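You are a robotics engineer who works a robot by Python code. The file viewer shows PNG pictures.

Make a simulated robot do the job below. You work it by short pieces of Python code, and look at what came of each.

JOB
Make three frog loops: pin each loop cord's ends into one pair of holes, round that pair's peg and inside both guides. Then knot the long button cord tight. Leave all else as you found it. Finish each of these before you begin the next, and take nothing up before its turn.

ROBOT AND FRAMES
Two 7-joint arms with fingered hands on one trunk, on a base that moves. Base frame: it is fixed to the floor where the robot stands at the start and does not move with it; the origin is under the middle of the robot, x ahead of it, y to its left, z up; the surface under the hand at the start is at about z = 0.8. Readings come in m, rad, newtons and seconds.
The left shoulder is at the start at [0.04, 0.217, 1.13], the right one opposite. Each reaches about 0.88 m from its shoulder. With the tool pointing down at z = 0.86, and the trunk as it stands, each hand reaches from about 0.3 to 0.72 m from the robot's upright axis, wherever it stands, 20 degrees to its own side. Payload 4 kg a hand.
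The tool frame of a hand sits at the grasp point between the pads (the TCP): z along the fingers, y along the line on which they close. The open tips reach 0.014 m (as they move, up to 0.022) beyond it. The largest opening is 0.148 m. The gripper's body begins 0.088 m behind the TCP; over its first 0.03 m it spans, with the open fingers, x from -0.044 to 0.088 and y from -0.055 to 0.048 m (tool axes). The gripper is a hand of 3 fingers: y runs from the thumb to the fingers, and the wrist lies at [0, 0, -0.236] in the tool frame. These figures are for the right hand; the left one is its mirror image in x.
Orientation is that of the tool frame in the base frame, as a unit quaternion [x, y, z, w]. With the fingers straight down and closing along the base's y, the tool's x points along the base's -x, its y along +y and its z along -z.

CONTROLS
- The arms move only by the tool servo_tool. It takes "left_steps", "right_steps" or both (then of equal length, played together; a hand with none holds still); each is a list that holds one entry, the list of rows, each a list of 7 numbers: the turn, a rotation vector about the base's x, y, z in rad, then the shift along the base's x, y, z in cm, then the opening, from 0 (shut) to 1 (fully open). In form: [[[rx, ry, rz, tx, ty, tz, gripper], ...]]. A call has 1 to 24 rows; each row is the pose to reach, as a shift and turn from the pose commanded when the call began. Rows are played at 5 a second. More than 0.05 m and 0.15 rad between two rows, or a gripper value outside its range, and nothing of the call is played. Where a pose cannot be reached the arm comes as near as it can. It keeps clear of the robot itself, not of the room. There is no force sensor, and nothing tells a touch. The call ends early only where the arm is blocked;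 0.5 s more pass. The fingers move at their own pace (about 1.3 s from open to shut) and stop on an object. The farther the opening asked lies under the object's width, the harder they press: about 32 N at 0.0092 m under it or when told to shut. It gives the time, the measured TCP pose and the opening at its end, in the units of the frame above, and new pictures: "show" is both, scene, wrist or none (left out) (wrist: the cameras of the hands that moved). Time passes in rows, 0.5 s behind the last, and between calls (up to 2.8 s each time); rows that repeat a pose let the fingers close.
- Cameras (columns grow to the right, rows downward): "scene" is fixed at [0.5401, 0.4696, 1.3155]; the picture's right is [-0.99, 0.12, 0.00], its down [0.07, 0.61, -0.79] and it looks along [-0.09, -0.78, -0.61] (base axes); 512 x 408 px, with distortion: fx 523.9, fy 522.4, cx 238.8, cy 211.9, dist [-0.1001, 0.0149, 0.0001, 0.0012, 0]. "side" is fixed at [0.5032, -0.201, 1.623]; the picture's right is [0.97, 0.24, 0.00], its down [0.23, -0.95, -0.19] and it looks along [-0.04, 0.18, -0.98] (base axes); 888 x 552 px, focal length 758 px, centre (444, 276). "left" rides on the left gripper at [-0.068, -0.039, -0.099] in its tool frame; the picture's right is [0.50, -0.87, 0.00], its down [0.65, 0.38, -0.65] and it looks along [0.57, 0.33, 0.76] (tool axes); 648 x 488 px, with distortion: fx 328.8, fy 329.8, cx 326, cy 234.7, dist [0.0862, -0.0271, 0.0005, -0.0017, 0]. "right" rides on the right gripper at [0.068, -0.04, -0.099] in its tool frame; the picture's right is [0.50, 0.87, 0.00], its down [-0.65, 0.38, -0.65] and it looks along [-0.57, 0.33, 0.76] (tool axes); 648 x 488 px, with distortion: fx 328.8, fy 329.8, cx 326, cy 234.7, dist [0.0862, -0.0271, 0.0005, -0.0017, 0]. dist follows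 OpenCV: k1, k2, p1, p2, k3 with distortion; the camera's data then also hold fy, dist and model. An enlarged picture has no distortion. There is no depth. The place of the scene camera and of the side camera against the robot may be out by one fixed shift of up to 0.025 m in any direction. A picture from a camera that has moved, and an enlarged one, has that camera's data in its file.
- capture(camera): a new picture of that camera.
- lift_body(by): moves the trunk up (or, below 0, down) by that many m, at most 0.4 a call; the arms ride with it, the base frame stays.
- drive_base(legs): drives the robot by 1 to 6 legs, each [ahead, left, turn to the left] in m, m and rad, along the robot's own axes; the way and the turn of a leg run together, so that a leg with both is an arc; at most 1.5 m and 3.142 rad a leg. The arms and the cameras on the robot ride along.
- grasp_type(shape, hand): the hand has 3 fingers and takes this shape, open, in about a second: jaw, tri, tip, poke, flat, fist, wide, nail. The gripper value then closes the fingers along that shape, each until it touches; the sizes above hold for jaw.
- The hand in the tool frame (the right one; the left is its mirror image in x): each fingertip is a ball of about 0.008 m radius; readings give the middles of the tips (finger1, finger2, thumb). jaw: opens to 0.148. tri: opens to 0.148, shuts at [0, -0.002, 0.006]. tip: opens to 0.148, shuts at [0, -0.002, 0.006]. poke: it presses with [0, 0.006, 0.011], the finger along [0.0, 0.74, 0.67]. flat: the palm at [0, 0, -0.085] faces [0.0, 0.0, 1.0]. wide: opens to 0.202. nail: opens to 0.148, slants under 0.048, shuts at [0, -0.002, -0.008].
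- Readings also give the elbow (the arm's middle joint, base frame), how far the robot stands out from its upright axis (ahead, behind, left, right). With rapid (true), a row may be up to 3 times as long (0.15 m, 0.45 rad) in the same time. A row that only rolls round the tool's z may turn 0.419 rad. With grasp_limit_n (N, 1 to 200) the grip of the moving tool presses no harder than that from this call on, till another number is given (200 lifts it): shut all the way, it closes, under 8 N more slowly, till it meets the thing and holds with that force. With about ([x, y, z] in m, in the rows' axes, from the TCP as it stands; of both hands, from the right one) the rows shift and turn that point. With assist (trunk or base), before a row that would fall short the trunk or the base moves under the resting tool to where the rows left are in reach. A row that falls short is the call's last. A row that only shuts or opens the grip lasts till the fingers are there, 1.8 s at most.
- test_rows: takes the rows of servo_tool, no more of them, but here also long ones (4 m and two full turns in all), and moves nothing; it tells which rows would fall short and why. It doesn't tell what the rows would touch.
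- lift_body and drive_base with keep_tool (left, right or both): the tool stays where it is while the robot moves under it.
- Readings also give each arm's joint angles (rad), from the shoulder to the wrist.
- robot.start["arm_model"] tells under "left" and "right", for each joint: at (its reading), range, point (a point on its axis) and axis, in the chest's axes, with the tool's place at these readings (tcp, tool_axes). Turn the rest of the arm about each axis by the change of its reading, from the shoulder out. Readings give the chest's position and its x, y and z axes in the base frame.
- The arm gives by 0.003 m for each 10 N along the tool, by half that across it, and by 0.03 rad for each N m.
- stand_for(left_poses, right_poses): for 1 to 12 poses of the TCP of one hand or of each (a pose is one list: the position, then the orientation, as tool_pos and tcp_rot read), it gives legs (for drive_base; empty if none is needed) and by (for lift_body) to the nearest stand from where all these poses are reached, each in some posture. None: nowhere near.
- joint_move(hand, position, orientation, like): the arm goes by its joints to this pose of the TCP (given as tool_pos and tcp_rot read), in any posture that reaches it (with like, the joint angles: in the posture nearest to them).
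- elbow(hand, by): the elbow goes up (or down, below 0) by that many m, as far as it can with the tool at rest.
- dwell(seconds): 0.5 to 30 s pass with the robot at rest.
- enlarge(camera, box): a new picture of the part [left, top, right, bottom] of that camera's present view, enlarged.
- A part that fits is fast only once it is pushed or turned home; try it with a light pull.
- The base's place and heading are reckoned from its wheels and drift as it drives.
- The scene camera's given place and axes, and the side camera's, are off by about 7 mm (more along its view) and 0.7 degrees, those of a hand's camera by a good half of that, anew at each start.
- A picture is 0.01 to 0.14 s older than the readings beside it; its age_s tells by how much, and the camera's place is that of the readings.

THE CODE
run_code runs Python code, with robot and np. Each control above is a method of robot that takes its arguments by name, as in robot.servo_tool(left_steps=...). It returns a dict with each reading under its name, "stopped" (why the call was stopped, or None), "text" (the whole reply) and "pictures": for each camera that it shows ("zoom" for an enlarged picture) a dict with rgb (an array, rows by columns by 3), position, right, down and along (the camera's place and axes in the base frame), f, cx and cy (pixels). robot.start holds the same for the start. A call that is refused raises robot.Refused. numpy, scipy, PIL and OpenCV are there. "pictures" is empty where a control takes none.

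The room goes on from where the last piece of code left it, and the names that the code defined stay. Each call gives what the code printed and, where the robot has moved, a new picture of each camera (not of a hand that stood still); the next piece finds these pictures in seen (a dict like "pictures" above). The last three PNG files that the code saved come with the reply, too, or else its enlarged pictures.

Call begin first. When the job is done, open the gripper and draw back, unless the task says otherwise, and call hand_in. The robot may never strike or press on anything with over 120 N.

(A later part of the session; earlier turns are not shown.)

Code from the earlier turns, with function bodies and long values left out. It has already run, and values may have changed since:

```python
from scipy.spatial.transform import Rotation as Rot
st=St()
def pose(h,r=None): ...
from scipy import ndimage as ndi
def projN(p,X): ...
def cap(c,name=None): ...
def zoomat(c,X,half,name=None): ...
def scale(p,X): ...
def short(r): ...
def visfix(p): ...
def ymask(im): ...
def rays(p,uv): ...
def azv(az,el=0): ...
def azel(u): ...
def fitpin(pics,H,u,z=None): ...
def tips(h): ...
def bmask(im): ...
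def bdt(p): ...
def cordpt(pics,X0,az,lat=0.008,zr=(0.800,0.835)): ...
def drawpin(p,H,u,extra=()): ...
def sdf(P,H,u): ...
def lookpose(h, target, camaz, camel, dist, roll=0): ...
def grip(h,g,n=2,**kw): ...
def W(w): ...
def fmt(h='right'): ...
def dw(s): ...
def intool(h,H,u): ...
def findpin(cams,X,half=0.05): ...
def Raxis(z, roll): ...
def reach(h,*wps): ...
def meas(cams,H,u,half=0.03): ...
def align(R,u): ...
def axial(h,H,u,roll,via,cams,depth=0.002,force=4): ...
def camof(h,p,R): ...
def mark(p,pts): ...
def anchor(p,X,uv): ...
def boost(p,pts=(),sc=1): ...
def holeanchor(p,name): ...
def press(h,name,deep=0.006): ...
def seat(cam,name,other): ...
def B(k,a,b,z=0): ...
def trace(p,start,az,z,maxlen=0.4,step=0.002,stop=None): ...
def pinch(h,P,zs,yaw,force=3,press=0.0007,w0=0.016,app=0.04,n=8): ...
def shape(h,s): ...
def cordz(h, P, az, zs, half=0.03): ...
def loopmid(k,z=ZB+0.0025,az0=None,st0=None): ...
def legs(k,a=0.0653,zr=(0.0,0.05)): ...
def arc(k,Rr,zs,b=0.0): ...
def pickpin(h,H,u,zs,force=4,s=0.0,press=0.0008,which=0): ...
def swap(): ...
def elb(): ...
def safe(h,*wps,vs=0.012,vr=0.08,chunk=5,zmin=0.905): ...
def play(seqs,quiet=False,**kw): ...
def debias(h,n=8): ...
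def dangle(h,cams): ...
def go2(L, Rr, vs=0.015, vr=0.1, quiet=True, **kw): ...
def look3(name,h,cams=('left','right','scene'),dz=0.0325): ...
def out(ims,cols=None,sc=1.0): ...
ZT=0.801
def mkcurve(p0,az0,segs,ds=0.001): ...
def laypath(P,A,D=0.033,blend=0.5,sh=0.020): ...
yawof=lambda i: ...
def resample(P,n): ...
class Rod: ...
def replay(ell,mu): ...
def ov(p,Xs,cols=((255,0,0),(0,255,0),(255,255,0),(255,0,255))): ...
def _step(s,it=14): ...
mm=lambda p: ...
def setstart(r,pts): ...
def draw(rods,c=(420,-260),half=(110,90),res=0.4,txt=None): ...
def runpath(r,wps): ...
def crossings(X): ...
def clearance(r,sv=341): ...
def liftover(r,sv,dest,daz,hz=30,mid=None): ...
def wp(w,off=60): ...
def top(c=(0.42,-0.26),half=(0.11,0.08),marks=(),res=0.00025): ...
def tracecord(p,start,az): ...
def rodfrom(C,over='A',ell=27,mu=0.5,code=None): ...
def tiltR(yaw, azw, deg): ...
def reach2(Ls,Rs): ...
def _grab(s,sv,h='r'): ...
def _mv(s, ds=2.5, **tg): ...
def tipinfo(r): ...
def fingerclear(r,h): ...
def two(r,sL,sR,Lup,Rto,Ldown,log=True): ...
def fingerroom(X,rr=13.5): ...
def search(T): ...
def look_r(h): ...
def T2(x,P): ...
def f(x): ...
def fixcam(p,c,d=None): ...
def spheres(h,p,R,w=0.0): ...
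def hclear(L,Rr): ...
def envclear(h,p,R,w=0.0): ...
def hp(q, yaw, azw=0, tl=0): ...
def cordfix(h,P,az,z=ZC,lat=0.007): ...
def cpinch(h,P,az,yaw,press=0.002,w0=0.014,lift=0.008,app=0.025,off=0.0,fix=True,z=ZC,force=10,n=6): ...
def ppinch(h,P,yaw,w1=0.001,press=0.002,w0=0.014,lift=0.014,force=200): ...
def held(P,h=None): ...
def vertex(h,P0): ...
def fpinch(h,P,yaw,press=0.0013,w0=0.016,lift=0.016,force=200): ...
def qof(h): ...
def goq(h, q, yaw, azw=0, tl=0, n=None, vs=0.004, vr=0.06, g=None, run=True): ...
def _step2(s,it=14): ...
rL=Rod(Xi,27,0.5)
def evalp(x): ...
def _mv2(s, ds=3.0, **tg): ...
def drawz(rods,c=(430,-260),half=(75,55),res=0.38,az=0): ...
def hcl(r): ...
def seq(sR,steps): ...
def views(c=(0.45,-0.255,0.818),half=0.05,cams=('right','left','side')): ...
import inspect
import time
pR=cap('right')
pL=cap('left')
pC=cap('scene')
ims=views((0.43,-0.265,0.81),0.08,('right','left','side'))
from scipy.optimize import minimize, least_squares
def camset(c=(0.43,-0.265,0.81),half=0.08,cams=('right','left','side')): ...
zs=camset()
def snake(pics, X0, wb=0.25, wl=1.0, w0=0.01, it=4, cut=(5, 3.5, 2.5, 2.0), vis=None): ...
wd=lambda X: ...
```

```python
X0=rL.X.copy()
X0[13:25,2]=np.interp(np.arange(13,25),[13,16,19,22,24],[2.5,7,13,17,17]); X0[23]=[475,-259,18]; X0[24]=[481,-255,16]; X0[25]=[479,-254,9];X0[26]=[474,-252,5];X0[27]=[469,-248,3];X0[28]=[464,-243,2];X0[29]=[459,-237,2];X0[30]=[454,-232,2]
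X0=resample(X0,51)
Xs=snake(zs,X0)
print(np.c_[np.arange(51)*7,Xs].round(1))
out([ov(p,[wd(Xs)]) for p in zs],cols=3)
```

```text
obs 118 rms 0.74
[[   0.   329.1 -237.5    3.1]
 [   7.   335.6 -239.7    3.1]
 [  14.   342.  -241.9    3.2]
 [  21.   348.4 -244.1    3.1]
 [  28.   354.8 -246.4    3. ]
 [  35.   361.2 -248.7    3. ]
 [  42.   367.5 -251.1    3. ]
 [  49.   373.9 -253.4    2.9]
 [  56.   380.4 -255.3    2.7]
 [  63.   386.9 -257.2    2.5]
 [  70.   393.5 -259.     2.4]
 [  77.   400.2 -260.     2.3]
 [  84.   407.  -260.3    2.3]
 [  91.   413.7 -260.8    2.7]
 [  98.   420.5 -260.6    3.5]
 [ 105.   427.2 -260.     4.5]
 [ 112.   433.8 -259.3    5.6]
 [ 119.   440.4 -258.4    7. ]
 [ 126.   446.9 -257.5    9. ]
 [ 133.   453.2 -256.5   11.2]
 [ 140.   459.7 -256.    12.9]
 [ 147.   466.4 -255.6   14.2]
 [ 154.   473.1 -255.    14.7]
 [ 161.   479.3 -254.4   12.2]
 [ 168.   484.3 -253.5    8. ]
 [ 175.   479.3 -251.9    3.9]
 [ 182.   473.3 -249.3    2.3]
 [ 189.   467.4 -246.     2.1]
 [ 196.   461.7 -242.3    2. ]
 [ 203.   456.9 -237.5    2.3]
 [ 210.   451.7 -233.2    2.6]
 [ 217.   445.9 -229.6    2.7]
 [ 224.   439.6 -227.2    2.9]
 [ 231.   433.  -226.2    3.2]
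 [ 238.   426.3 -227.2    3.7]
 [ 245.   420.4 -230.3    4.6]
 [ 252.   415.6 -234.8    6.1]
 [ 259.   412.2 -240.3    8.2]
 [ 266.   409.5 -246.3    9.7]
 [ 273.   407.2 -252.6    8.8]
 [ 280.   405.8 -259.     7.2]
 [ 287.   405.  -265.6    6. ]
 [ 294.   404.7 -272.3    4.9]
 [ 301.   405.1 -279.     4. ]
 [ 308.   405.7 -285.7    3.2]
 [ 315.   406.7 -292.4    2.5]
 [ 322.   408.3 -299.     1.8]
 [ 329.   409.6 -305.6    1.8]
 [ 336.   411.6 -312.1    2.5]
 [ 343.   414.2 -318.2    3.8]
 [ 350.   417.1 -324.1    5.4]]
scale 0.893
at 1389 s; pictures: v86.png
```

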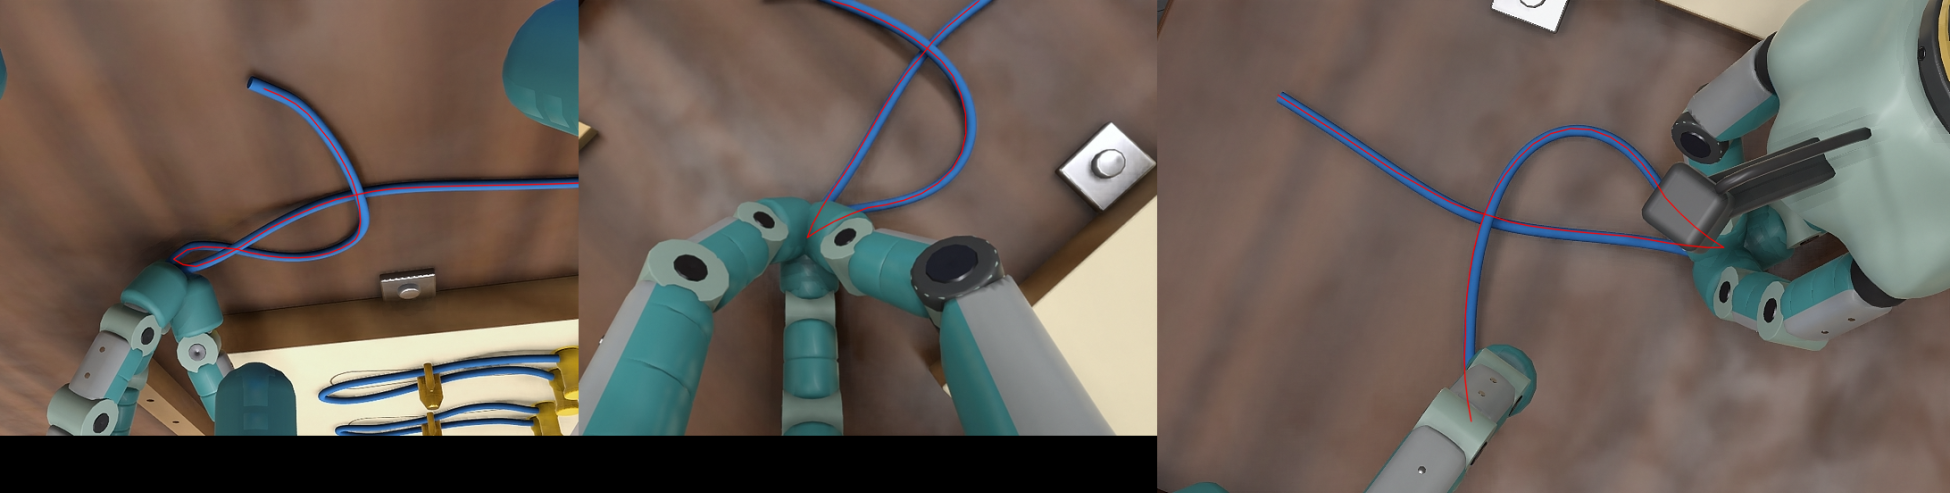

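```python
Xs0=Xs.copy(); poseL0=(st.cmd['left'][0].copy(),st.cmd['left'][1].copy())
print(qof('left'))
goq('left',(474,-254,30),-115,65,44,run=False)
goq('left',(474,-254,30),-115,65,44,vs=0.003,vr=0.04)
print(fmt('left'),st.r['left_joints'] if 'left_joints' in st.r else [k for k in st.r])
zs=camset(); out([p['rgb'] for p in zs],cols=3)
```

```text
[ 480. -256.   16.]
left hand clear 51.8 env 10.6 every row is in reach
left hand clear 50.8 env 9.9 every row is in reach
r [4.1 5.2 3.3] z [7.5 7.  5.3] w 0.0 ['stopped', 'text', 'time', 'left_tool_pos', 'left_tcp_rot', 'left_grip_width', 'left_shape', 'left_fingertips', 'left_joint angles', 'left_elbow', 'right_tool_pos', 'right_tcp_rot', 'right_grip_width', 'right_shape', 'right_fingertips', 'right_joint angles', 'right_elbow', "left joints allow a turn about the tool's z of", 'trunk travel left (down, up)', 'robot x, y, heading', 'stands out', 'chest position', 'chest axes', 'pictures']
scale 0.893
at 1396 s; pictures: scene, left, side, v87.png
```

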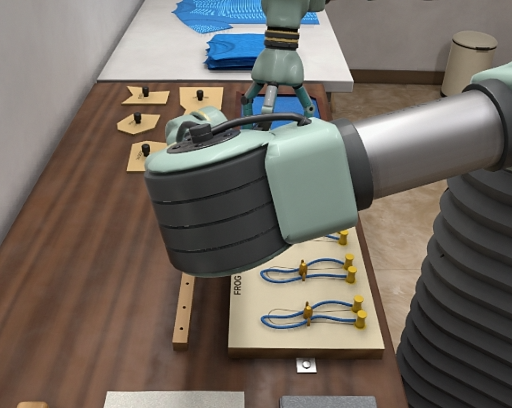

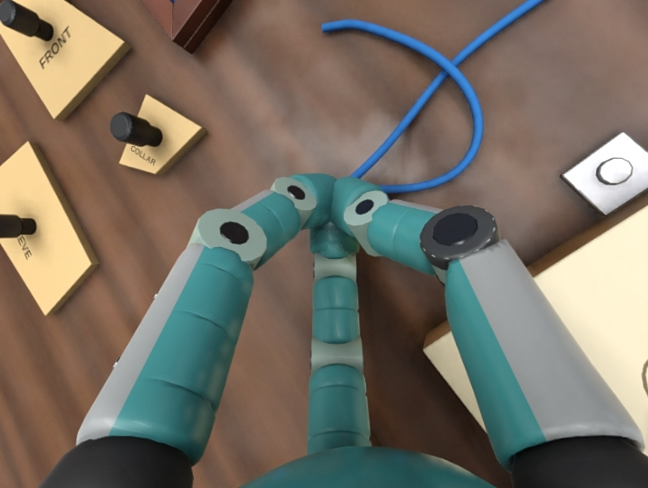

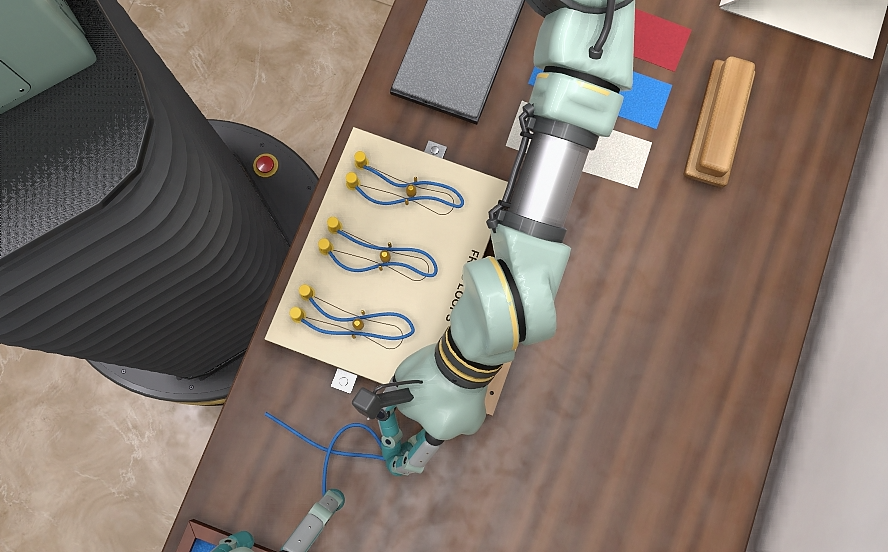

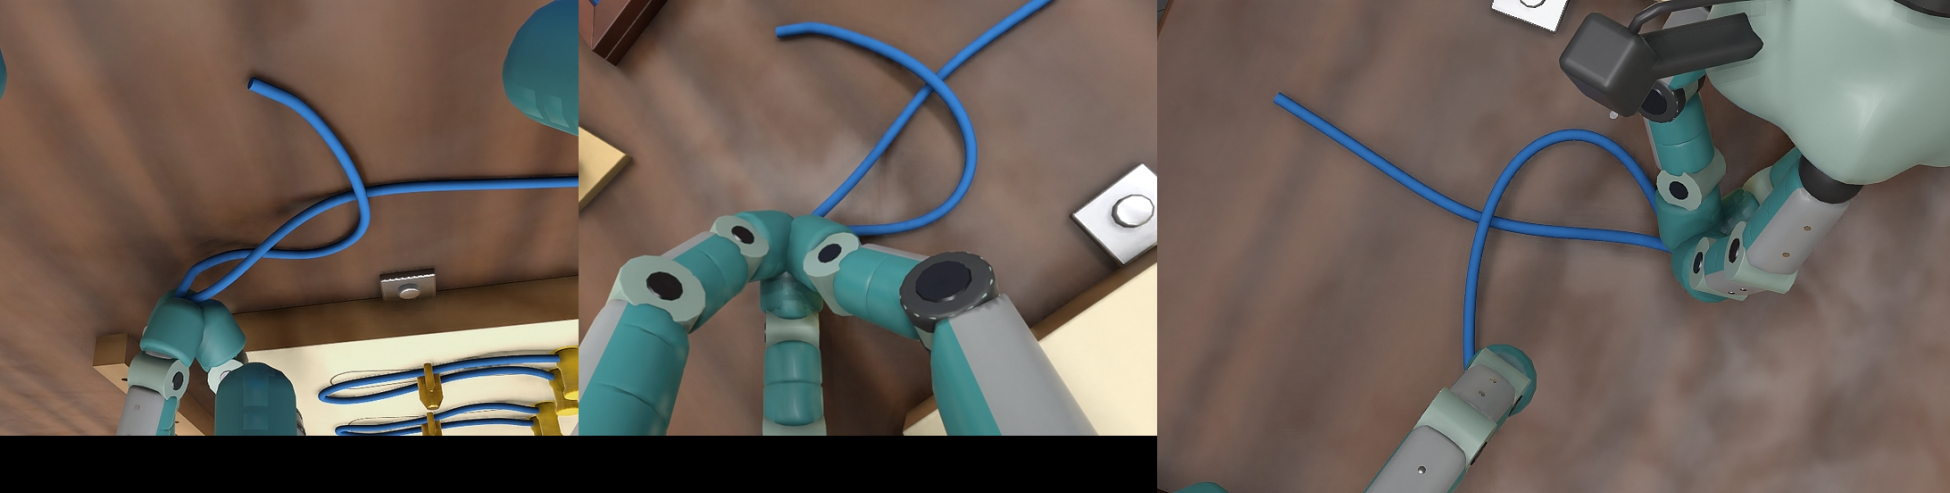

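```python
def carry(X,h,pose0,s0,w=45):
    # first guess: the part near the grip rides with the hand
    p0,R0=pose0; p1,R1=st.cmd[h]; Y=((wd(X)-p0)@R0@R1.T+p1-[0,0,ZT])*1000; k=np.clip(1-np.abs(np.linspace(0,350,len(X))-s0)/w,0,1)**1.3
    return X+(Y-X)*k[:,None]
X1=carry(Xs0,'left',poseL0,165,70); X1[:,2]=np.maximum(X1[:,2],2); X1[47:]=[[410,-306,2],[413,-312,2],[417,-318,2],[423,-324,2]]
Xs1=snake(zs,resample(X1,51),wb=0.15)
print(np.c_[np.arange(51)*7,Xs1][10:].round(1)); print(np.linalg.norm(np.diff(Xs1,axis=0),axis=1).sum())
out([ov(p,[wd(Xs1)]) for p in zs],cols=3)
a=zoomat('right',wd([472,-254,24]),0.022); b=zoomat('left',wd([472,-254,24]),0.022)
out([ov(a,[wd(Xs1)]),ov(b,[wd(Xs1)])],cols=2)
print(st.r['left_joint angles'], Rod.kaz, Rod.kz)
```

```text
obs 124 rms 0.43
[[  70.   396.  -259.9    2.8]
 [  77.   402.6 -261.     3. ]
 [  84.   409.3 -261.4    3.4]
 [  91.   416.  -261.2    4. ]
 [  98.   422.6 -260.7    5.5]
 [ 105.   428.9 -259.8    7.5]
 [ 112.   435.1 -258.8    9.9]
 [ 119.   441.  -257.8   13. ]
 [ 126.   446.6 -256.9   16.6]
 [ 133.   452.4 -256.1   19.9]
 [ 140.   458.1 -255.5   23.5]
 [ 147.   464.  -255.2   26.6]
 [ 154.   470.3 -254.5   28.7]
 [ 161.   476.  -253.6   25.3]
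 [ 168.   478.3 -252.5   19.2]
 [ 175.   475.1 -250.9   13.5]
 [ 182.   469.8 -248.7   10.1]
 [ 189.   463.9 -246.3    7.7]
 [ 196.   458.3 -243.1    6. ]
 [ 203.   453.5 -238.6    4.5]
 [ 210.   448.5 -234.4    3.1]
 [ 217.   442.8 -230.8    2.8]
 [ 224.   436.4 -228.6    3.1]
 [ 231.   429.7 -228.3    3.3]
 [ 238.   423.3 -230.     4. ]
 [ 245.   417.7 -233.6    4.9]
 [ 252.   413.5 -238.6    6.5]
 [ 259.   410.4 -244.2    8.5]
 [ 266.   407.9 -250.4    8.9]
 [ 273.   406.2 -256.7    7.1]
 [ 280.   405.  -262.9    4.9]
 [ 287.   404.5 -269.3    3. ]
 [ 294.   404.7 -276.     2.3]
 [ 301.   405.3 -282.7    1.9]
 [ 308.   406.4 -289.3    1.8]
 [ 315.   407.7 -295.9    1.7]
 [ 322.   409.4 -302.4    1.7]
 [ 329.   411.1 -308.9    1.7]
 [ 336.   414.  -315.     1.8]
 [ 343.   418.2 -320.2    1.8]
 [ 350.   422.6 -325.3    1.8]]
335.9369090152338
scale 0.893
[1.319, 0.981, -1.752, 1.803, -1.511, 0.616, -2.375] 400.0 150.0
at 1398 s; pictures: v88.png, v89.png
```

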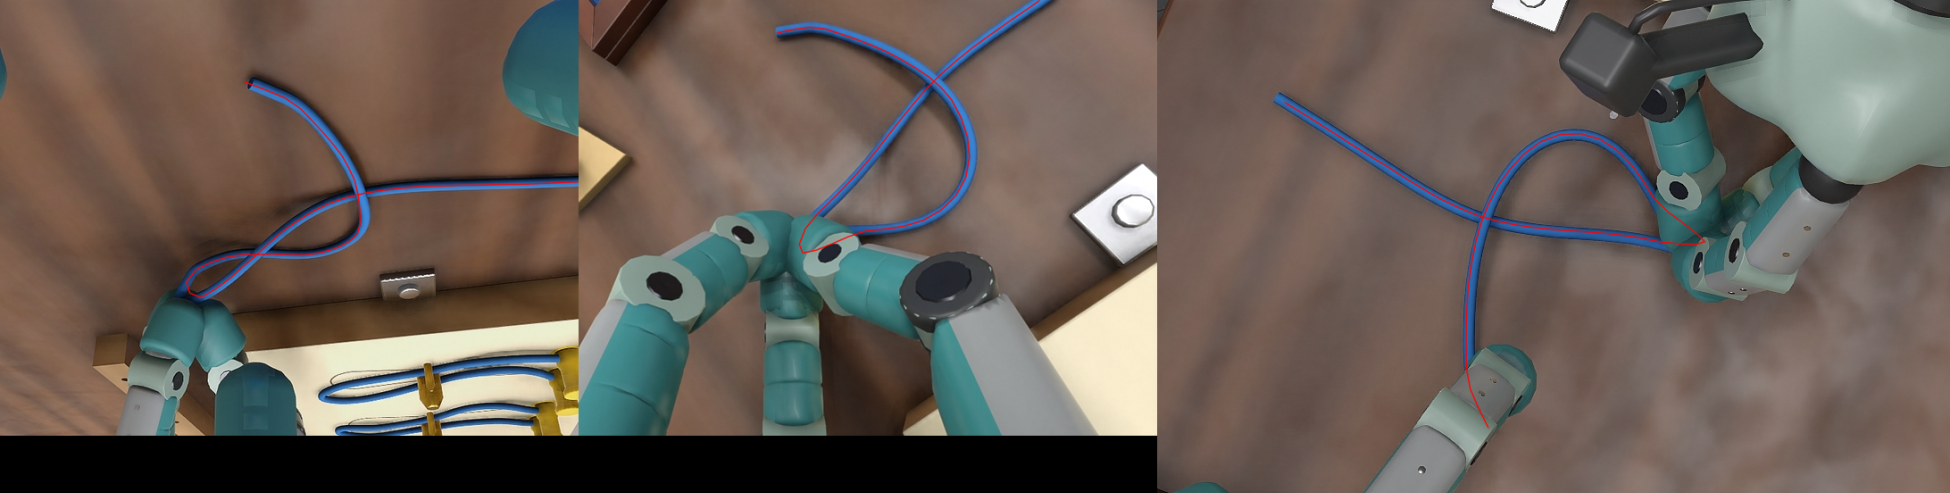

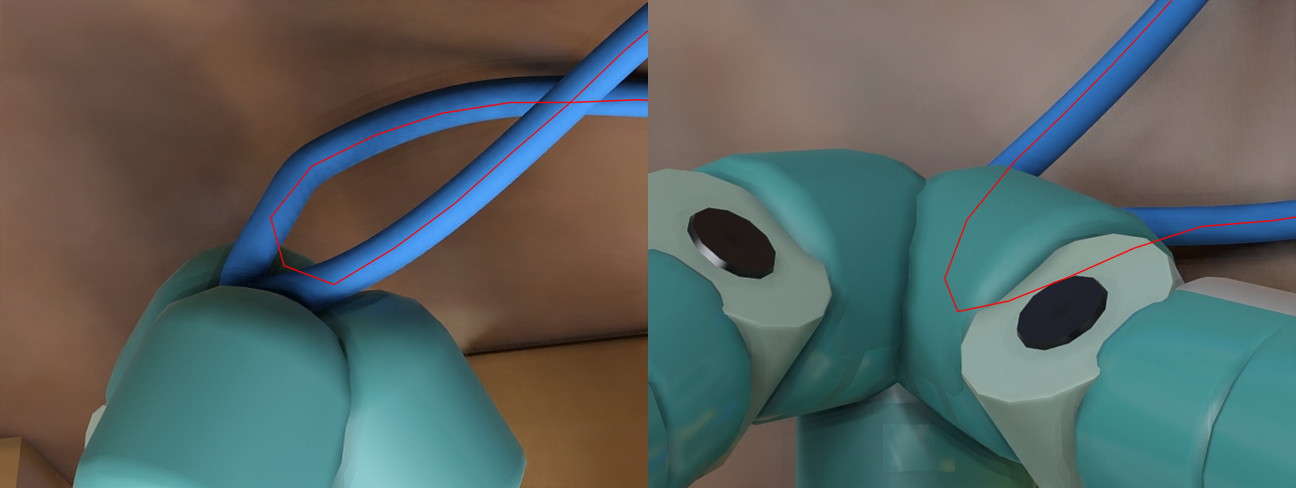

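```python
class Rod2(Rod):
    def attach(s,h,pose_,svs,k=600.):
        p,R=pose_; pm=(np.array(p)-[0,0,ZT])*1000
        s.att[h]=[(s.wrow(sv),(s.at(sv)-pm)@R,k_) for sv,k_ in zip(svs,np.broadcast_to(k,len(svs)))]; s.hand[h]=(np.array(p),R); s.sv[h]=float(np.mean(svs))
    def step(s,it=14):
        X0=s.X.copy(); X=X0+0.6*s.V; X[:,2]=np.maximum(X[:,2],np.minimum(X0[:,2],1.95)); n=s.N+1; ks=3000.; kc=150.; eps=0.03; ii=np.arange(n); jj=np.arange(s.N); kb=s.ell**3/s.l**3
        def addc(G,H,w,g,Hc):
            q=np.nonzero(w)[0]; G[q]+=w[q,None]*g; idx=(q[:,None]*3+np.arange(3)).ravel(); H[np.ix_(idx,idx)]+=(np.outer(w[q],w[q])[:,None,:,None]*Hc[None,:,None,:]).reshape(len(idx),-1)
        SP=[]
        for h,(p,R) in s.hand.items():
            c,r_=spheres(h,p,R); k_=[0,1,2,8,9,10,16,17,18]; SP.append(((c[k_]-[0,0,ZT])*1000,r_[k_]*1000-1,np.abs(ii*s.l-s.sv.get(h,-99))>(17 if h in s.att else 0)))
        for k in range(it):
            G=s.K@X; H=s.K3.copy(); H4=H.reshape(n,3,n,3); G[:,2]+=s.m
            c=X[:-2]-2*X[1:-1]+X[2:]; cn=np.linalg.norm(c,axis=1)+1e-9; f=kb*(s.th0*s.l/cn)[:,None]*c; G[:-2]-=f; G[1:-1]+=2*f; G[2:]-=f
            e=X[1:]-X[:-1]; le=np.linalg.norm(e,axis=1); t=e/le[:,None]; Tn=ks*(le-s.l); G[1:]+=Tn[:,None]*t; G[:-1]-=Tn[:,None]*t
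            tt=t[:,:,None]*t[:,None]; Bk=ks*tt+(np.maximum(Tn,0)/le)[:,None,None]*(np.eye(3)-tt)
            H4[jj,:,jj,:]+=Bk; H4[jj+1,:,jj+1,:]+=Bk; H4[jj,:,jj+1,:]-=Bk; H4[jj+1,:,jj,:]-=Bk
            pen=np.maximum(2-X[:,2],0); G[:,2]-=kc*pen; H4[ii,2,ii,2]+=kc*(pen>0)+s.m/np.maximum(X[:,2]-1.9,0.1)*0.5*(pen<=0)
            s.Nf=0.6*s.Nf+0.4*np.minimum(kc*pen,40)
            d=(X-X0)[:,:2]; wf=s.mu*s.Nf/np.sqrt((d*d).sum(1)+eps**2); G[:,:2]+=wf[:,None]*d; H4[ii,0,ii,0]+=wf; H4[ii,1,ii,1]+=wf
            G+=0.03*(X-X0); H[np.arange(3*n),np.arange(3*n)]+=0.13
            pr=s.pairs(X,4.3)
            if pr is not None:
                for w,nn,dist in zip(*pr):
                    p=max(4-dist,0); Pn=np.outer(nn,nn); dv=(np.eye(3)-Pn)@(w@(X-X0)); wf=s.mus*min(kc*p,60)/np.sqrt(dv@dv+eps**2)
                    addc(G,H,w,-kc*p*nn+wf*dv,kc*Pn*(1 if p>0 else 0.2)+wf*(np.eye(3)-Pn))
            for c_,r_,ok in SP:
                D=X[:,None]-c_[None]; dn=np.linalg.norm(D,axis=2); pe=(r_[None]+2-dn)*ok[:,None]
                for i,j in zip(*np.nonzero(pe>0)):
                    nn=D[i,j]/dn[i,j]; G[i]-=60*pe[i,j]*nn; H4[i,:,i,:]+=60*np.outer(nn,nn)
            for h,A in s.att.items():
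                p,R=s.hand[h]; pm=(p-[0,0,ZT])*1000
                for w,loc,k_ in A: addc(G,H,w,k_*(w@X-pm-R@loc),k_*np.eye(3))
            dx=-np.linalg.solve(H,G.ravel()).reshape(n,3); mx=np.abs(dx).max(); X=X+dx*min(1,1.0/mx)
            if mx<0.004: break
        s.V=X-X0; s.X=X
        th=np.linalg.norm(X[:-2]-2*X[1:-1]+X[2:],axis=1)/s.l; s.th0=np.maximum(np.clip(s.th0,th-0.62,th+0.62),0)
    def go(s,ds=3.,**tg):
        # hand=(q, yaw, azw, tilt)
        A={}
        for h,t in tg.items():
            h={'l':'left','r':'right'}[h]; p0,R0=s.hand[h]; p1,R1=hp(*t); A[h]=(p0+R0[:,2]*0.0125,p1+R1[:,2]*0.0125,R0,Rot.from_matrix(R1@R0.T).as_rotvec())
        n=max(1,int(np.ceil(max(max(np.linalg.norm(b-a)*1000/ds,np.degrees(np.linalg.norm(rv))/5) for a,b,R0,rv in A.values())))); s.minc=99
        for k in range(1,n+1):
            for h,(a,b,R0,rv) in A.items():
                R=Rot.from_rotvec(rv*k/n).as_matrix()@R0; s.hand[h]=(a+(b-a)*k/n-R[:,2]*0.0125,R)
            s.step()
            if len(s.hand)==2: s.minc=min(s.minc,hclear((*s.hand['left'],0),(*s.hand['right'],0))[0])
        s.settle(2)
    def let(s,h): s.att.pop(h); s.hand.pop(h); s.settle(15)
    def pinchR(s,sv,kink=45,h='right',dyaw=60):
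        t=s.at(sv+4)-s.at(sv-4); az=np.degrees(np.arctan2(t[1],t[0])); q=s.at(sv); q[2]=2; P=hp(q,az+dyaw); s.attach(h,P,[sv-7,sv,sv+7],[150,800,150])
        pm=(P[0]-[0,0,ZT])*1000; s.att[h]=[(s.wrow(sv+k*7),(q+k*7*azv(az+k*kink/2)-pm)@P[1],kk) for k,kk in ((-1,150),(0,800),(1,150))]; s.settle(4); return q.round(1),round(az+dyaw)
def rod2(X,ell=27,mu=0.5):
    r=Rod2(X,ell,mu); r.att={}; r.hand={}; r.sv={}; r.th0=np.zeros(r.N-1); return r
Xv=np.r_[[[327.5,-237,2]],Xs1[:23],[[478,-252,29.5],[483,-252,29]],[[479,-251,18]],Xs1[25:],[[424,-327,2]]]
print(np.linalg.norm(np.diff(Xv,axis=0),axis=1).sum())
r0=rod2(Xv); th=np.linalg.norm(r0.X[:-2]-2*r0.X[1:-1]+r0.X[2:],axis=1)/7; print(np.c_[np.arange(1,50)*7,np.degrees(th)].round().astype(int).tolist())
iv=int(np.argmax(th))+1; r0.th0=np.where(th>0.45,th*0.8,0); r0.th0[47]=0.3
r0.attach('left',st.cmd['left'],[(iv-1)*7,iv*7,(iv+1)*7,(iv+2)*7],[200,800,200,50]); r0.settle(20)
print(np.abs(r0.X-resample(Xv,51)).max(0))
out(drawz([resample(Xv,51),r0]),cols=2)
```

```text
354.1836139414985
[[7, 11], [14, 0], [21, 1], [28, 1], [35, 1], [42, 1], [49, 0], [56, 2], [63, 4], [70, 4], [77, 6], [84, 6], [91, 7], [98, 7], [105, 4], [112, 7], [119, 4], [126, 2], [133, 2], [140, 6], [147, 13], [154, 11], [161, 53], [168, 43], [175, 19], [182, 26], [189, 9], [196, 11], [203, 10], [210, 6], [217, 13], [224, 15], [231, 18], [238, 19], [245, 18], [252, 15], [259, 11], [266, 19], [273, 11], [280, 6], [287, 12], [294, 5], [301, 6], [308, 2], [315, 2], [322, 3], [329, 12], [336, 11], [343, 2]]
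[4.4136 5.162  4.3016]
at 1398 s; pictures: v90.png
```

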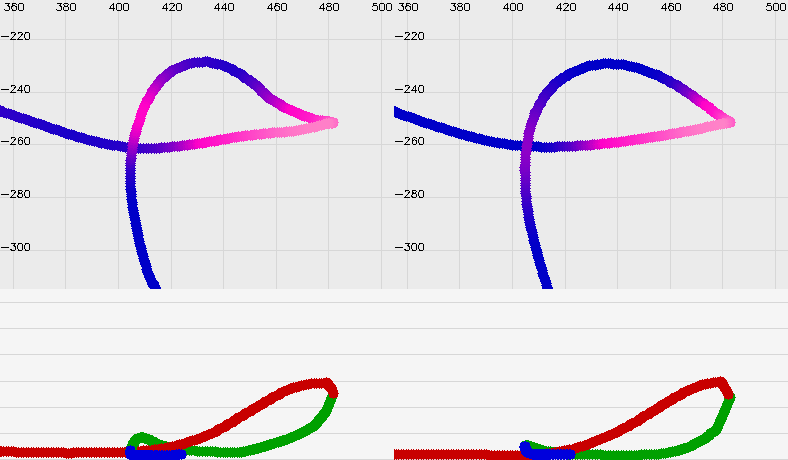

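```python
def seq2(sR,steps,r=None,kink=45):
    r=(r or r0).copy(); sn=[]
    if sR: print('R',r.pinchR(sR,kink))
    for s_ in steps:
        if isinstance(s_,str): r.let(s_)
        else: r.go(**s_)
        sn.append(r.X.copy()); print(s_,'hc',r.minc,'env',[envclear(h,*P)[0] for h,P in r.hand.items()],crossings(r.X),r.at(350).round())
    return r,sn
t0=time.time()
r,sn=seq2(304,[dict(r=((406,-281,6),-25,0,0),l=((470,-252,38),-115,65,44)),
 dict(r=((408,-283,6),30,0,0)),
 dict(r=((412,-283,6),65,0,0)),
 dict(r=((418,-280,7),90,220,8)),
 dict(r=((424,-276,10),100,225,30)),
 dict(r=((424,-276,20),100,225,45),l=((472,-256,26),-115,65,44)),
 'left',
 dict(r=((420,-276,40),100,225,50))])
print(time.time()-t0)
out(drawz(sn),cols=4)
```

```text
R (array([ 406. , -285.5,    2. ]), -21)
{'r': ((406, -281, 6), -25, 0, 0), 'l': ((470, -252, 38), -115, 65, 44)} hc 14.7 env [np.float64(28.6), np.float64(3.5)] [(80, 280, 'Aover')] [ 422. -324.    2.]
{'r': ((408, -283, 6), 30, 0, 0)} hc 7.2 env [np.float64(28.6), np.float64(3.5)] [(76, 276, 'Aover')] [ 450. -300.    2.]
{'r': ((412, -283, 6), 65, 0, 0)} hc 10.1 env [np.float64(28.6), np.float64(3.5)] [(74, 272, 'Aover')] [ 456. -273.    2.]
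{'r': ((418, -280, 7), 90, 220, 8)} hc 15.6 env [np.float64(28.6), np.float64(3.8)] [(74, 268, 'Aover')] [ 455. -255.    2.]
{'r': ((424, -276, 10), 100, 225, 30)} hc 17.4 env [np.float64(28.6), np.float64(4.4)] [(76, 268, 'Aover'), (120, 332, 'Aunder')] [ 453. -245.    2.]
{'r': ((424, -276, 20), 100, 225, 45), 'l': ((472, -256, 26), -115, 65, 44)} hc 27.7 env [np.float64(16.6), np.float64(9.5)] [(76, 268, 'Aover')] [ 458. -258.   13.]
left hc 27.7 env [np.float64(9.5)] [(76, 268, 'Aover'), (106, 320, 'Aover')] [ 447. -240.   28.]
{'r': ((420, -276, 40), 100, 225, 50)} hc 99 env [np.float64(26.9)] [(84, 262, 'Aover'), (102, 320, 'Aover')] [ 441. -240.   52.]
4.879454612731934
at 1398 s; pictures: v91.png
```

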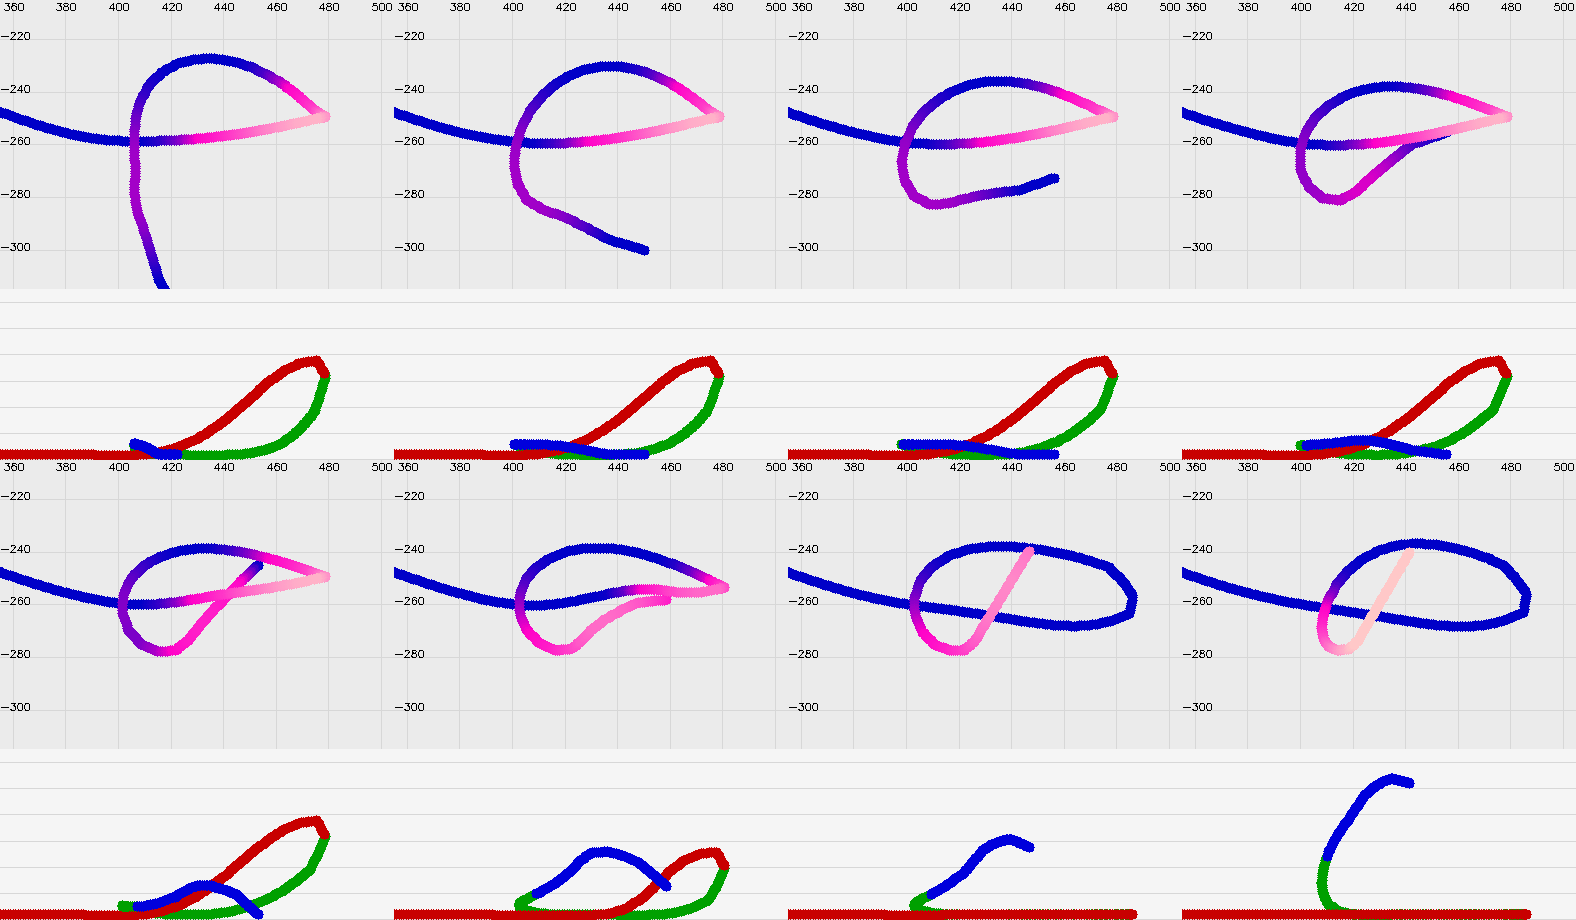

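```python
for d in (45,35,28,20,10):
    L=hp((440+d*0.7,-270+d*0.7,60),-105,45,35); Rr=hp((440,-270,60),105,225,35)
    print(d,hclear((*L,0),(*Rr,0)))
    try: print(reach2([(L[0]+[0,0,0.0],L[1],0),(L[0],L[1],0)],[(Rr[0]+[-0.05,-0.05,0.03],Rr[1],0),(Rr[0],Rr[1],0)]))
    except Exception as e: print(e)
```

```text
45 (np.float64(22.5), 18, 2)
ok
35 (np.float64(12.9), 18, 2)
ok
28 (np.float64(6.4), 18, 2)
ok
20 (np.float64(-0.9), 18, 2)
ok
10 (np.float64(-8.9), 18, 2)
ok
at 1401 s; pictures: scene, side
```

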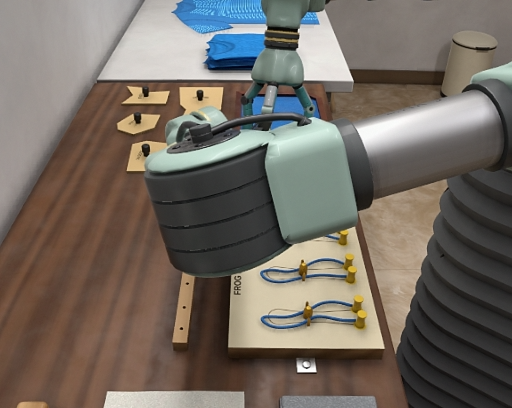

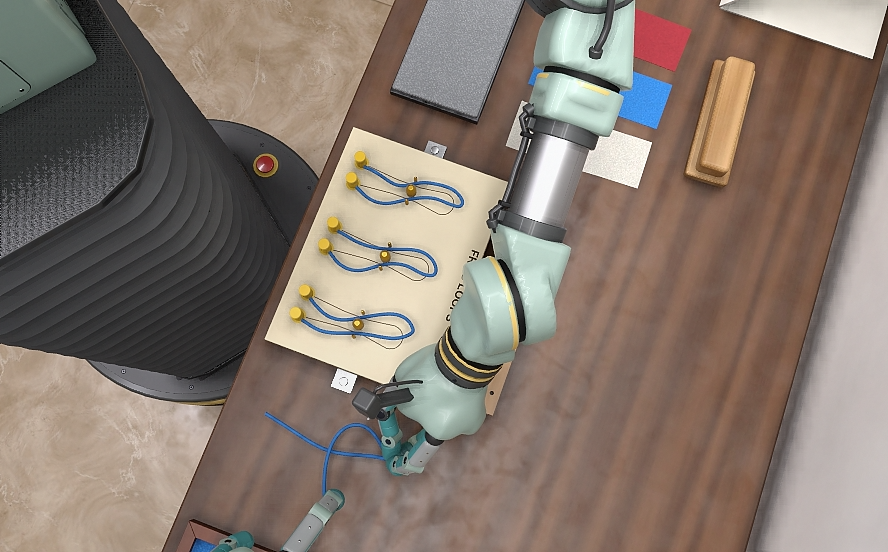

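```python
for tl in (20,30,40,50):
  for zq in (5,10):
    row=[]
    for d in (28,32,36,40,45):
        best=(-99,)
        for azw in (150,165,180,195,210):
            Rr=hp((0+430,-270,zq),-22+60,azw,tl)   # tail heads east (0), single finger on its left
            e=envclear('right',*Rr)[0]
            if e<0.5: continue
            for yl in range(0,360,30):
                L=hp((430+d,-270,0.7),yl); c=hclear((*L,0.014),(*Rr,0))[0]
                if c>best[0]: best=(float(c),yl,azw,float(e))
        row.append((d,best))
    print(tl,zq,row)
```

```text
20 5 [(28, (-20.5, 0, 165, 0.5)), (32, (-16.6, 0, 165, 0.5)), (36, (-12.6, 0, 165, 0.5)), (40, (-8.7, 90, 165, 0.5)), (45, (-5.0, 90, 165, 0.5))]
20 10 [(28, (-20.0, 0, 180, 5.4)), (32, (-16.0, 30, 180, 5.4)), (36, (-12.7, 30, 195, 5.4)), (40, (-9.9, 30, 195, 5.4)), (45, (-5.9, 30, 195, 5.4))]
30 5 [(28, (-99,)), (32, (-99,)), (36, (-99,)), (40, (-99,)), (45, (-99,))]
30 10 [(28, (-10.4, 90, 165, 4.3)), (32, (-7.1, 90, 165, 4.3)), (36, (-4.0, 90, 165, 4.3)), (40, (-0.7, 90, 165, 4.3)), (45, (3.7, 90, 165, 4.3))]
40 5 [(28, (-99,)), (32, (-99,)), (36, (-99,)), (40, (-99,)), (45, (-99,))]
40 10 [(28, (-4.6, 90, 165, 1.9)), (32, (-1.4, 90, 165, 1.9)), (36, (2.1, 90, 165, 1.9)), (40, (5.6, 90, 165, 1.9)), (45, (10.3, 90, 165, 1.9))]
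50 5 [(28, (-99,)), (32, (-99,)), (36, (-99,)), (40, (-99,)), (45, (-99,))]
50 10 [(28, (-99,)), (32, (-99,)), (36, (-99,)), (40, (-99,)), (45, (-99,))]
at 1401 s; pictures: none, as the robot has not moved
```

```python
import os; print(os.cpu_count())
def room(r,w=0.012,h='right'):
    # best place for the left hand's pinch on the tail inside the ring
    Y=resample(r.X,351); rr=(w/2+0.003)*1000+3.5; best=(-99,)
    for sv in (337,340,342):
        t=Y[sv+4]-Y[sv-4]; az=np.degrees(np.arctan2(t[1],t[0]))
        for da in (90,-90,75,-75,105,-105):
            F=[Y[sv,:2]+rr*azv(az+da+k*120)[:2] for k in range(3)]
            d=min(np.linalg.norm(Y[:285,:2]-f,axis=1).min() for f in F)-9
            hc=99
            if h in r.hand: hc=max(hclear((*hp([*Y[sv,:2],max(0.7,Y[sv,2]-5)],az+da-30+120*k,az,10),w),(*r.hand[h],0))[0] for k in range(3))
            if min(d,hc)>best[0]: best=(round(float(min(d,hc)),1),round(float(d),1),float(hc),sv,da,Y[sv].round().tolist())
    return best
r,sn=seq2(302,[dict(r=((405,-283,4),-22,0,0),l=((466,-238,45),-105,55,44)),
 dict(r=((408,-284,4),40,0,0)),
 dict(r=((416,-282,4),80,0,0)),
 dict(r=((420,-280,5),95,220,10)),
 dict(l=((476,-262,36),-105,55,44)),
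 dict(l=((480,-268,14),-100,55,30)),
 'left',
 dict(r=((420,-280,9),95,220,35))])
print(room(r))
out(drawz(sn),cols=4)
```

```text
2
R (array([ 405.6, -283.5,    2. ]), -22)
{'r': ((405, -283, 4), -22, 0, 0), 'l': ((466, -238, 45), -105, 55, 44)} hc 18.3 env [np.float64(18.3), np.float64(1.5)] [(78, 276, 'Aover')] [ 422. -328.    2.]
{'r': ((408, -284, 4), 40, 0, 0)} hc 13.9 env [np.float64(18.3), np.float64(1.5)] [(72, 272, 'Aover')] [ 453. -299.    2.]
{'r': ((416, -282, 4), 80, 0, 0)} hc 20.2 env [np.float64(18.3), np.float64(1.5)] [(70, 266, 'Aover')] [ 460. -265.    2.]
{'r': ((420, -280, 5), 95, 220, 10)} hc 23.5 env [np.float64(18.3), np.float64(1.6)] [(72, 264, 'Aover')] [ 456. -249.    2.]
{'l': ((476, -262, 36), -105, 55, 44)} hc 14.7 env [np.float64(24.7), np.float64(1.6)] [(72, 264, 'Aover'), (110, 326, 'Aunder'), (206, 348, 'Aunder')] [ 455. -248.    2.]
{'l': ((480, -268, 14), -100, 55, 30)} hc 3.1 env [np.float64(8.1), np.float64(1.6)] [(72, 264, 'Aover'), (108, 322, 'Aunder'), (204, 348, 'Aunder')] [ 455. -248.    2.]
left hc 3.1 env [np.float64(1.6)] [(72, 264, 'Aover'), (108, 322, 'Aunder'), (204, 348, 'Aunder')] [ 455. -248.    2.]
{'r': ((420, -280, 9), 95, 220, 35)} hc 99 env [np.float64(2.7)] [(72, 264, 'Aover'), (108, 322, 'Aunder')] [ 453. -249.    2.]
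(-6.7, -6.7, -3.4, 342, 105, [447.0, -254.0, 2.0])
at 1401 s; pictures: v92.png
```

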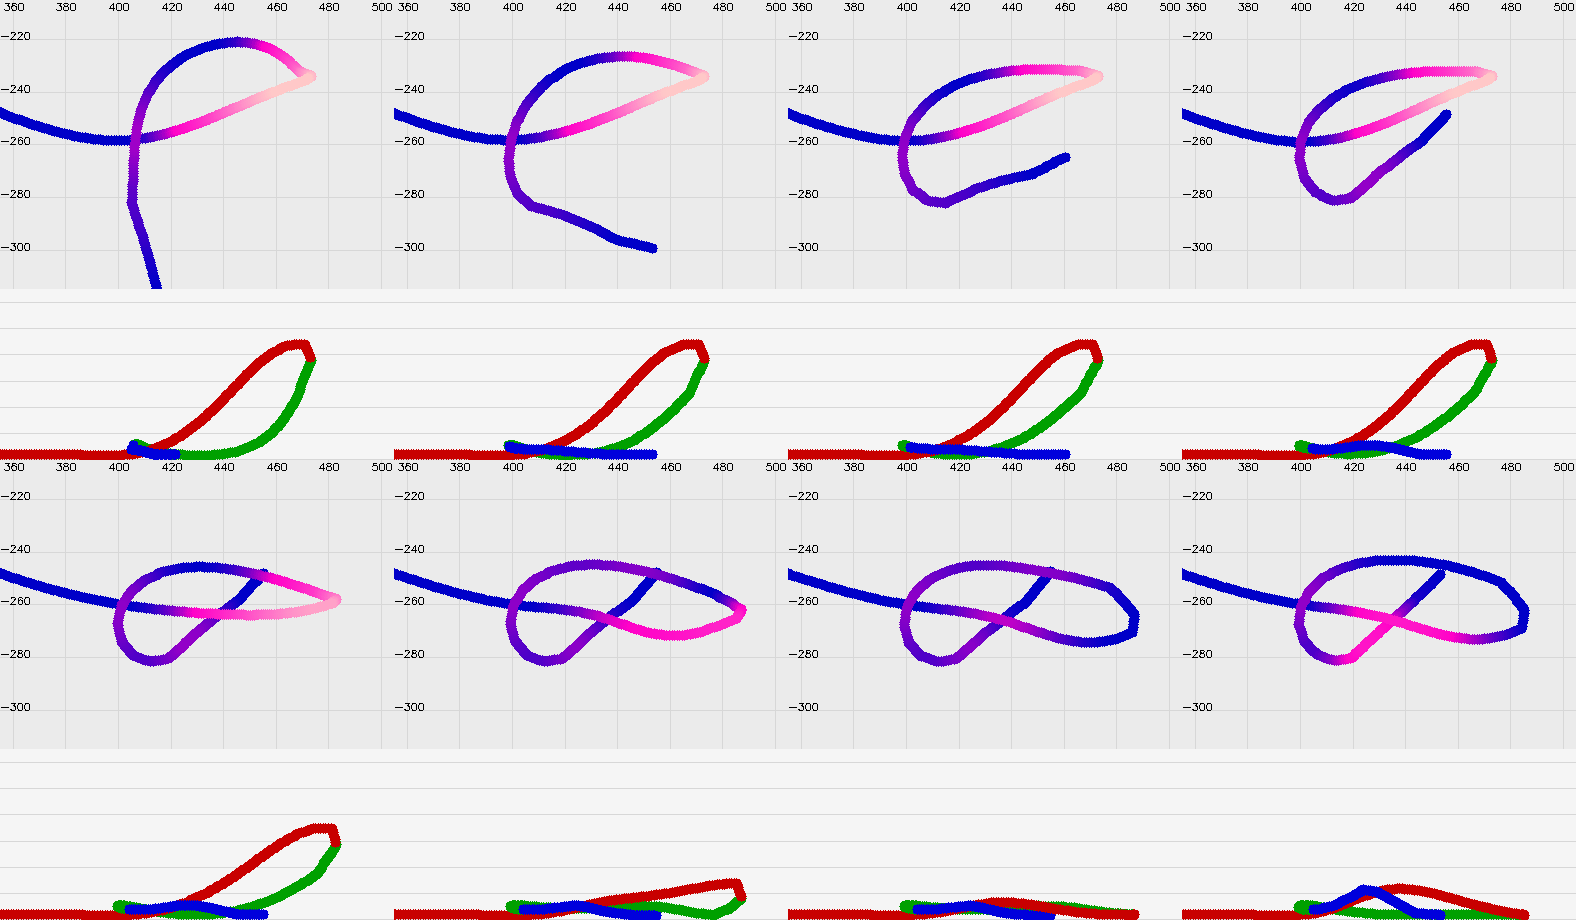

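```python
def pinchB(s,sv,kink=-45,dyaw=0,h='right'):
    # heading toward the B tip; kink<0 bends the tip clockwise (single finger on the right side of that heading)
    t=s.at(sv-4)-s.at(sv+4); az=np.degrees(np.arctan2(t[1],t[0])); q=s.at(sv); q[2]=2; P=hp(q,az+dyaw); s.attach(h,P,[sv]); pm=(P[0]-[0,0,ZT])*1000
    s.att[h]=[(s.wrow(sv-k*7),(q+k*7*azv(az+k*kink/2)-pm)@P[1],kk) for k,kk in ((-1,150),(0,800),(1,150))]; s.settle(4); return q.round(1),round(az+dyaw)
def seqB(sR,steps,dyaw=0,kink=-45,r=None):
    r=(r or r0).copy(); print(pinchB(r,sR,kink,dyaw)); return seq2(None,steps,r)
def drawB(sn,c=(425,-255),half=(75,65)): return drawz(sn,c,half)
r,sn=seqB(48,[dict(r=((385,-262,8),140,0,0),l=((466,-235,38),-85,55,44)),
 dict(r=((395,-258,14),100,200,15),l=((464,-226,40),-70,50,44)),
 dict(r=((400,-250,24),60,200,25)),
 dict(r=((404,-244,26),30,200,25)),
 dict(r=((410,-244,12),15,200,20)),
 dict(r=((422,-246,9),5,200,20)),
 dict(l=((462,-220,16),-70,50,35)),
 'left'])
out(drawB(sn),cols=4)
```

```text
(array([ 373.9, -254. ,    2. ]), 162)
{'r': ((385, -262, 8), 140, 0, 0), 'l': ((466, -235, 38), -85, 55, 44)} hc 10.6 env [np.float64(8.1), np.float64(5.5)] [(78, 278, 'Aover')] [ 418. -339.    2.]
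{'r': ((395, -258, 14), 100, 200, 15), 'l': ((464, -226, 40), -70, 50, 44)} hc 17.4 env [np.float64(8.6), np.float64(10.4)] [(78, 278, 'Aover')] [ 416. -340.    2.]
{'r': ((400, -250, 24), 60, 200, 25)} hc 29.0 env [np.float64(8.6), np.float64(18.8)] [(24, 242, 'Aunder'), (78, 276, 'Aover')] [ 417. -337.    2.]
{'r': ((404, -244, 26), 30, 200, 25)} hc 28.8 env [np.float64(8.6), np.float64(20.9)] [(40, 254, 'Aunder'), (78, 268, 'Aover')] [ 418. -336.    2.]
{'r': ((410, -244, 12), 15, 200, 20)} hc 11.2 env [np.float64(8.6), np.float64(7.7)] [(6, 128, 'Aover'), (44, 252, 'Aunder'), (78, 270, 'Aover')] [ 418. -340.    2.]
{'r': ((422, -246, 9), 5, 200, 20)} hc -2.5 env [np.float64(8.6), np.float64(4.9)] [(20, 122, 'Aover'), (54, 254, 'Aunder'), (76, 270, 'Aover')] [ 417. -341.    2.]
{'l': ((462, -220, 16), -70, 50, 35)} hc -2.6 env [np.float64(-10.8), np.float64(4.9)] [(16, 122, 'Aover'), (54, 254, 'Aunder'), (76, 272, 'Aover')] [ 417. -342.    2.]
left hc -2.6 env [np.float64(4.9)] [(12, 124, 'Aover'), (54, 254, 'Aunder'), (76, 272, 'Aover')] [ 417. -343.    2.]
at 1401 s; pictures: v93.png
```

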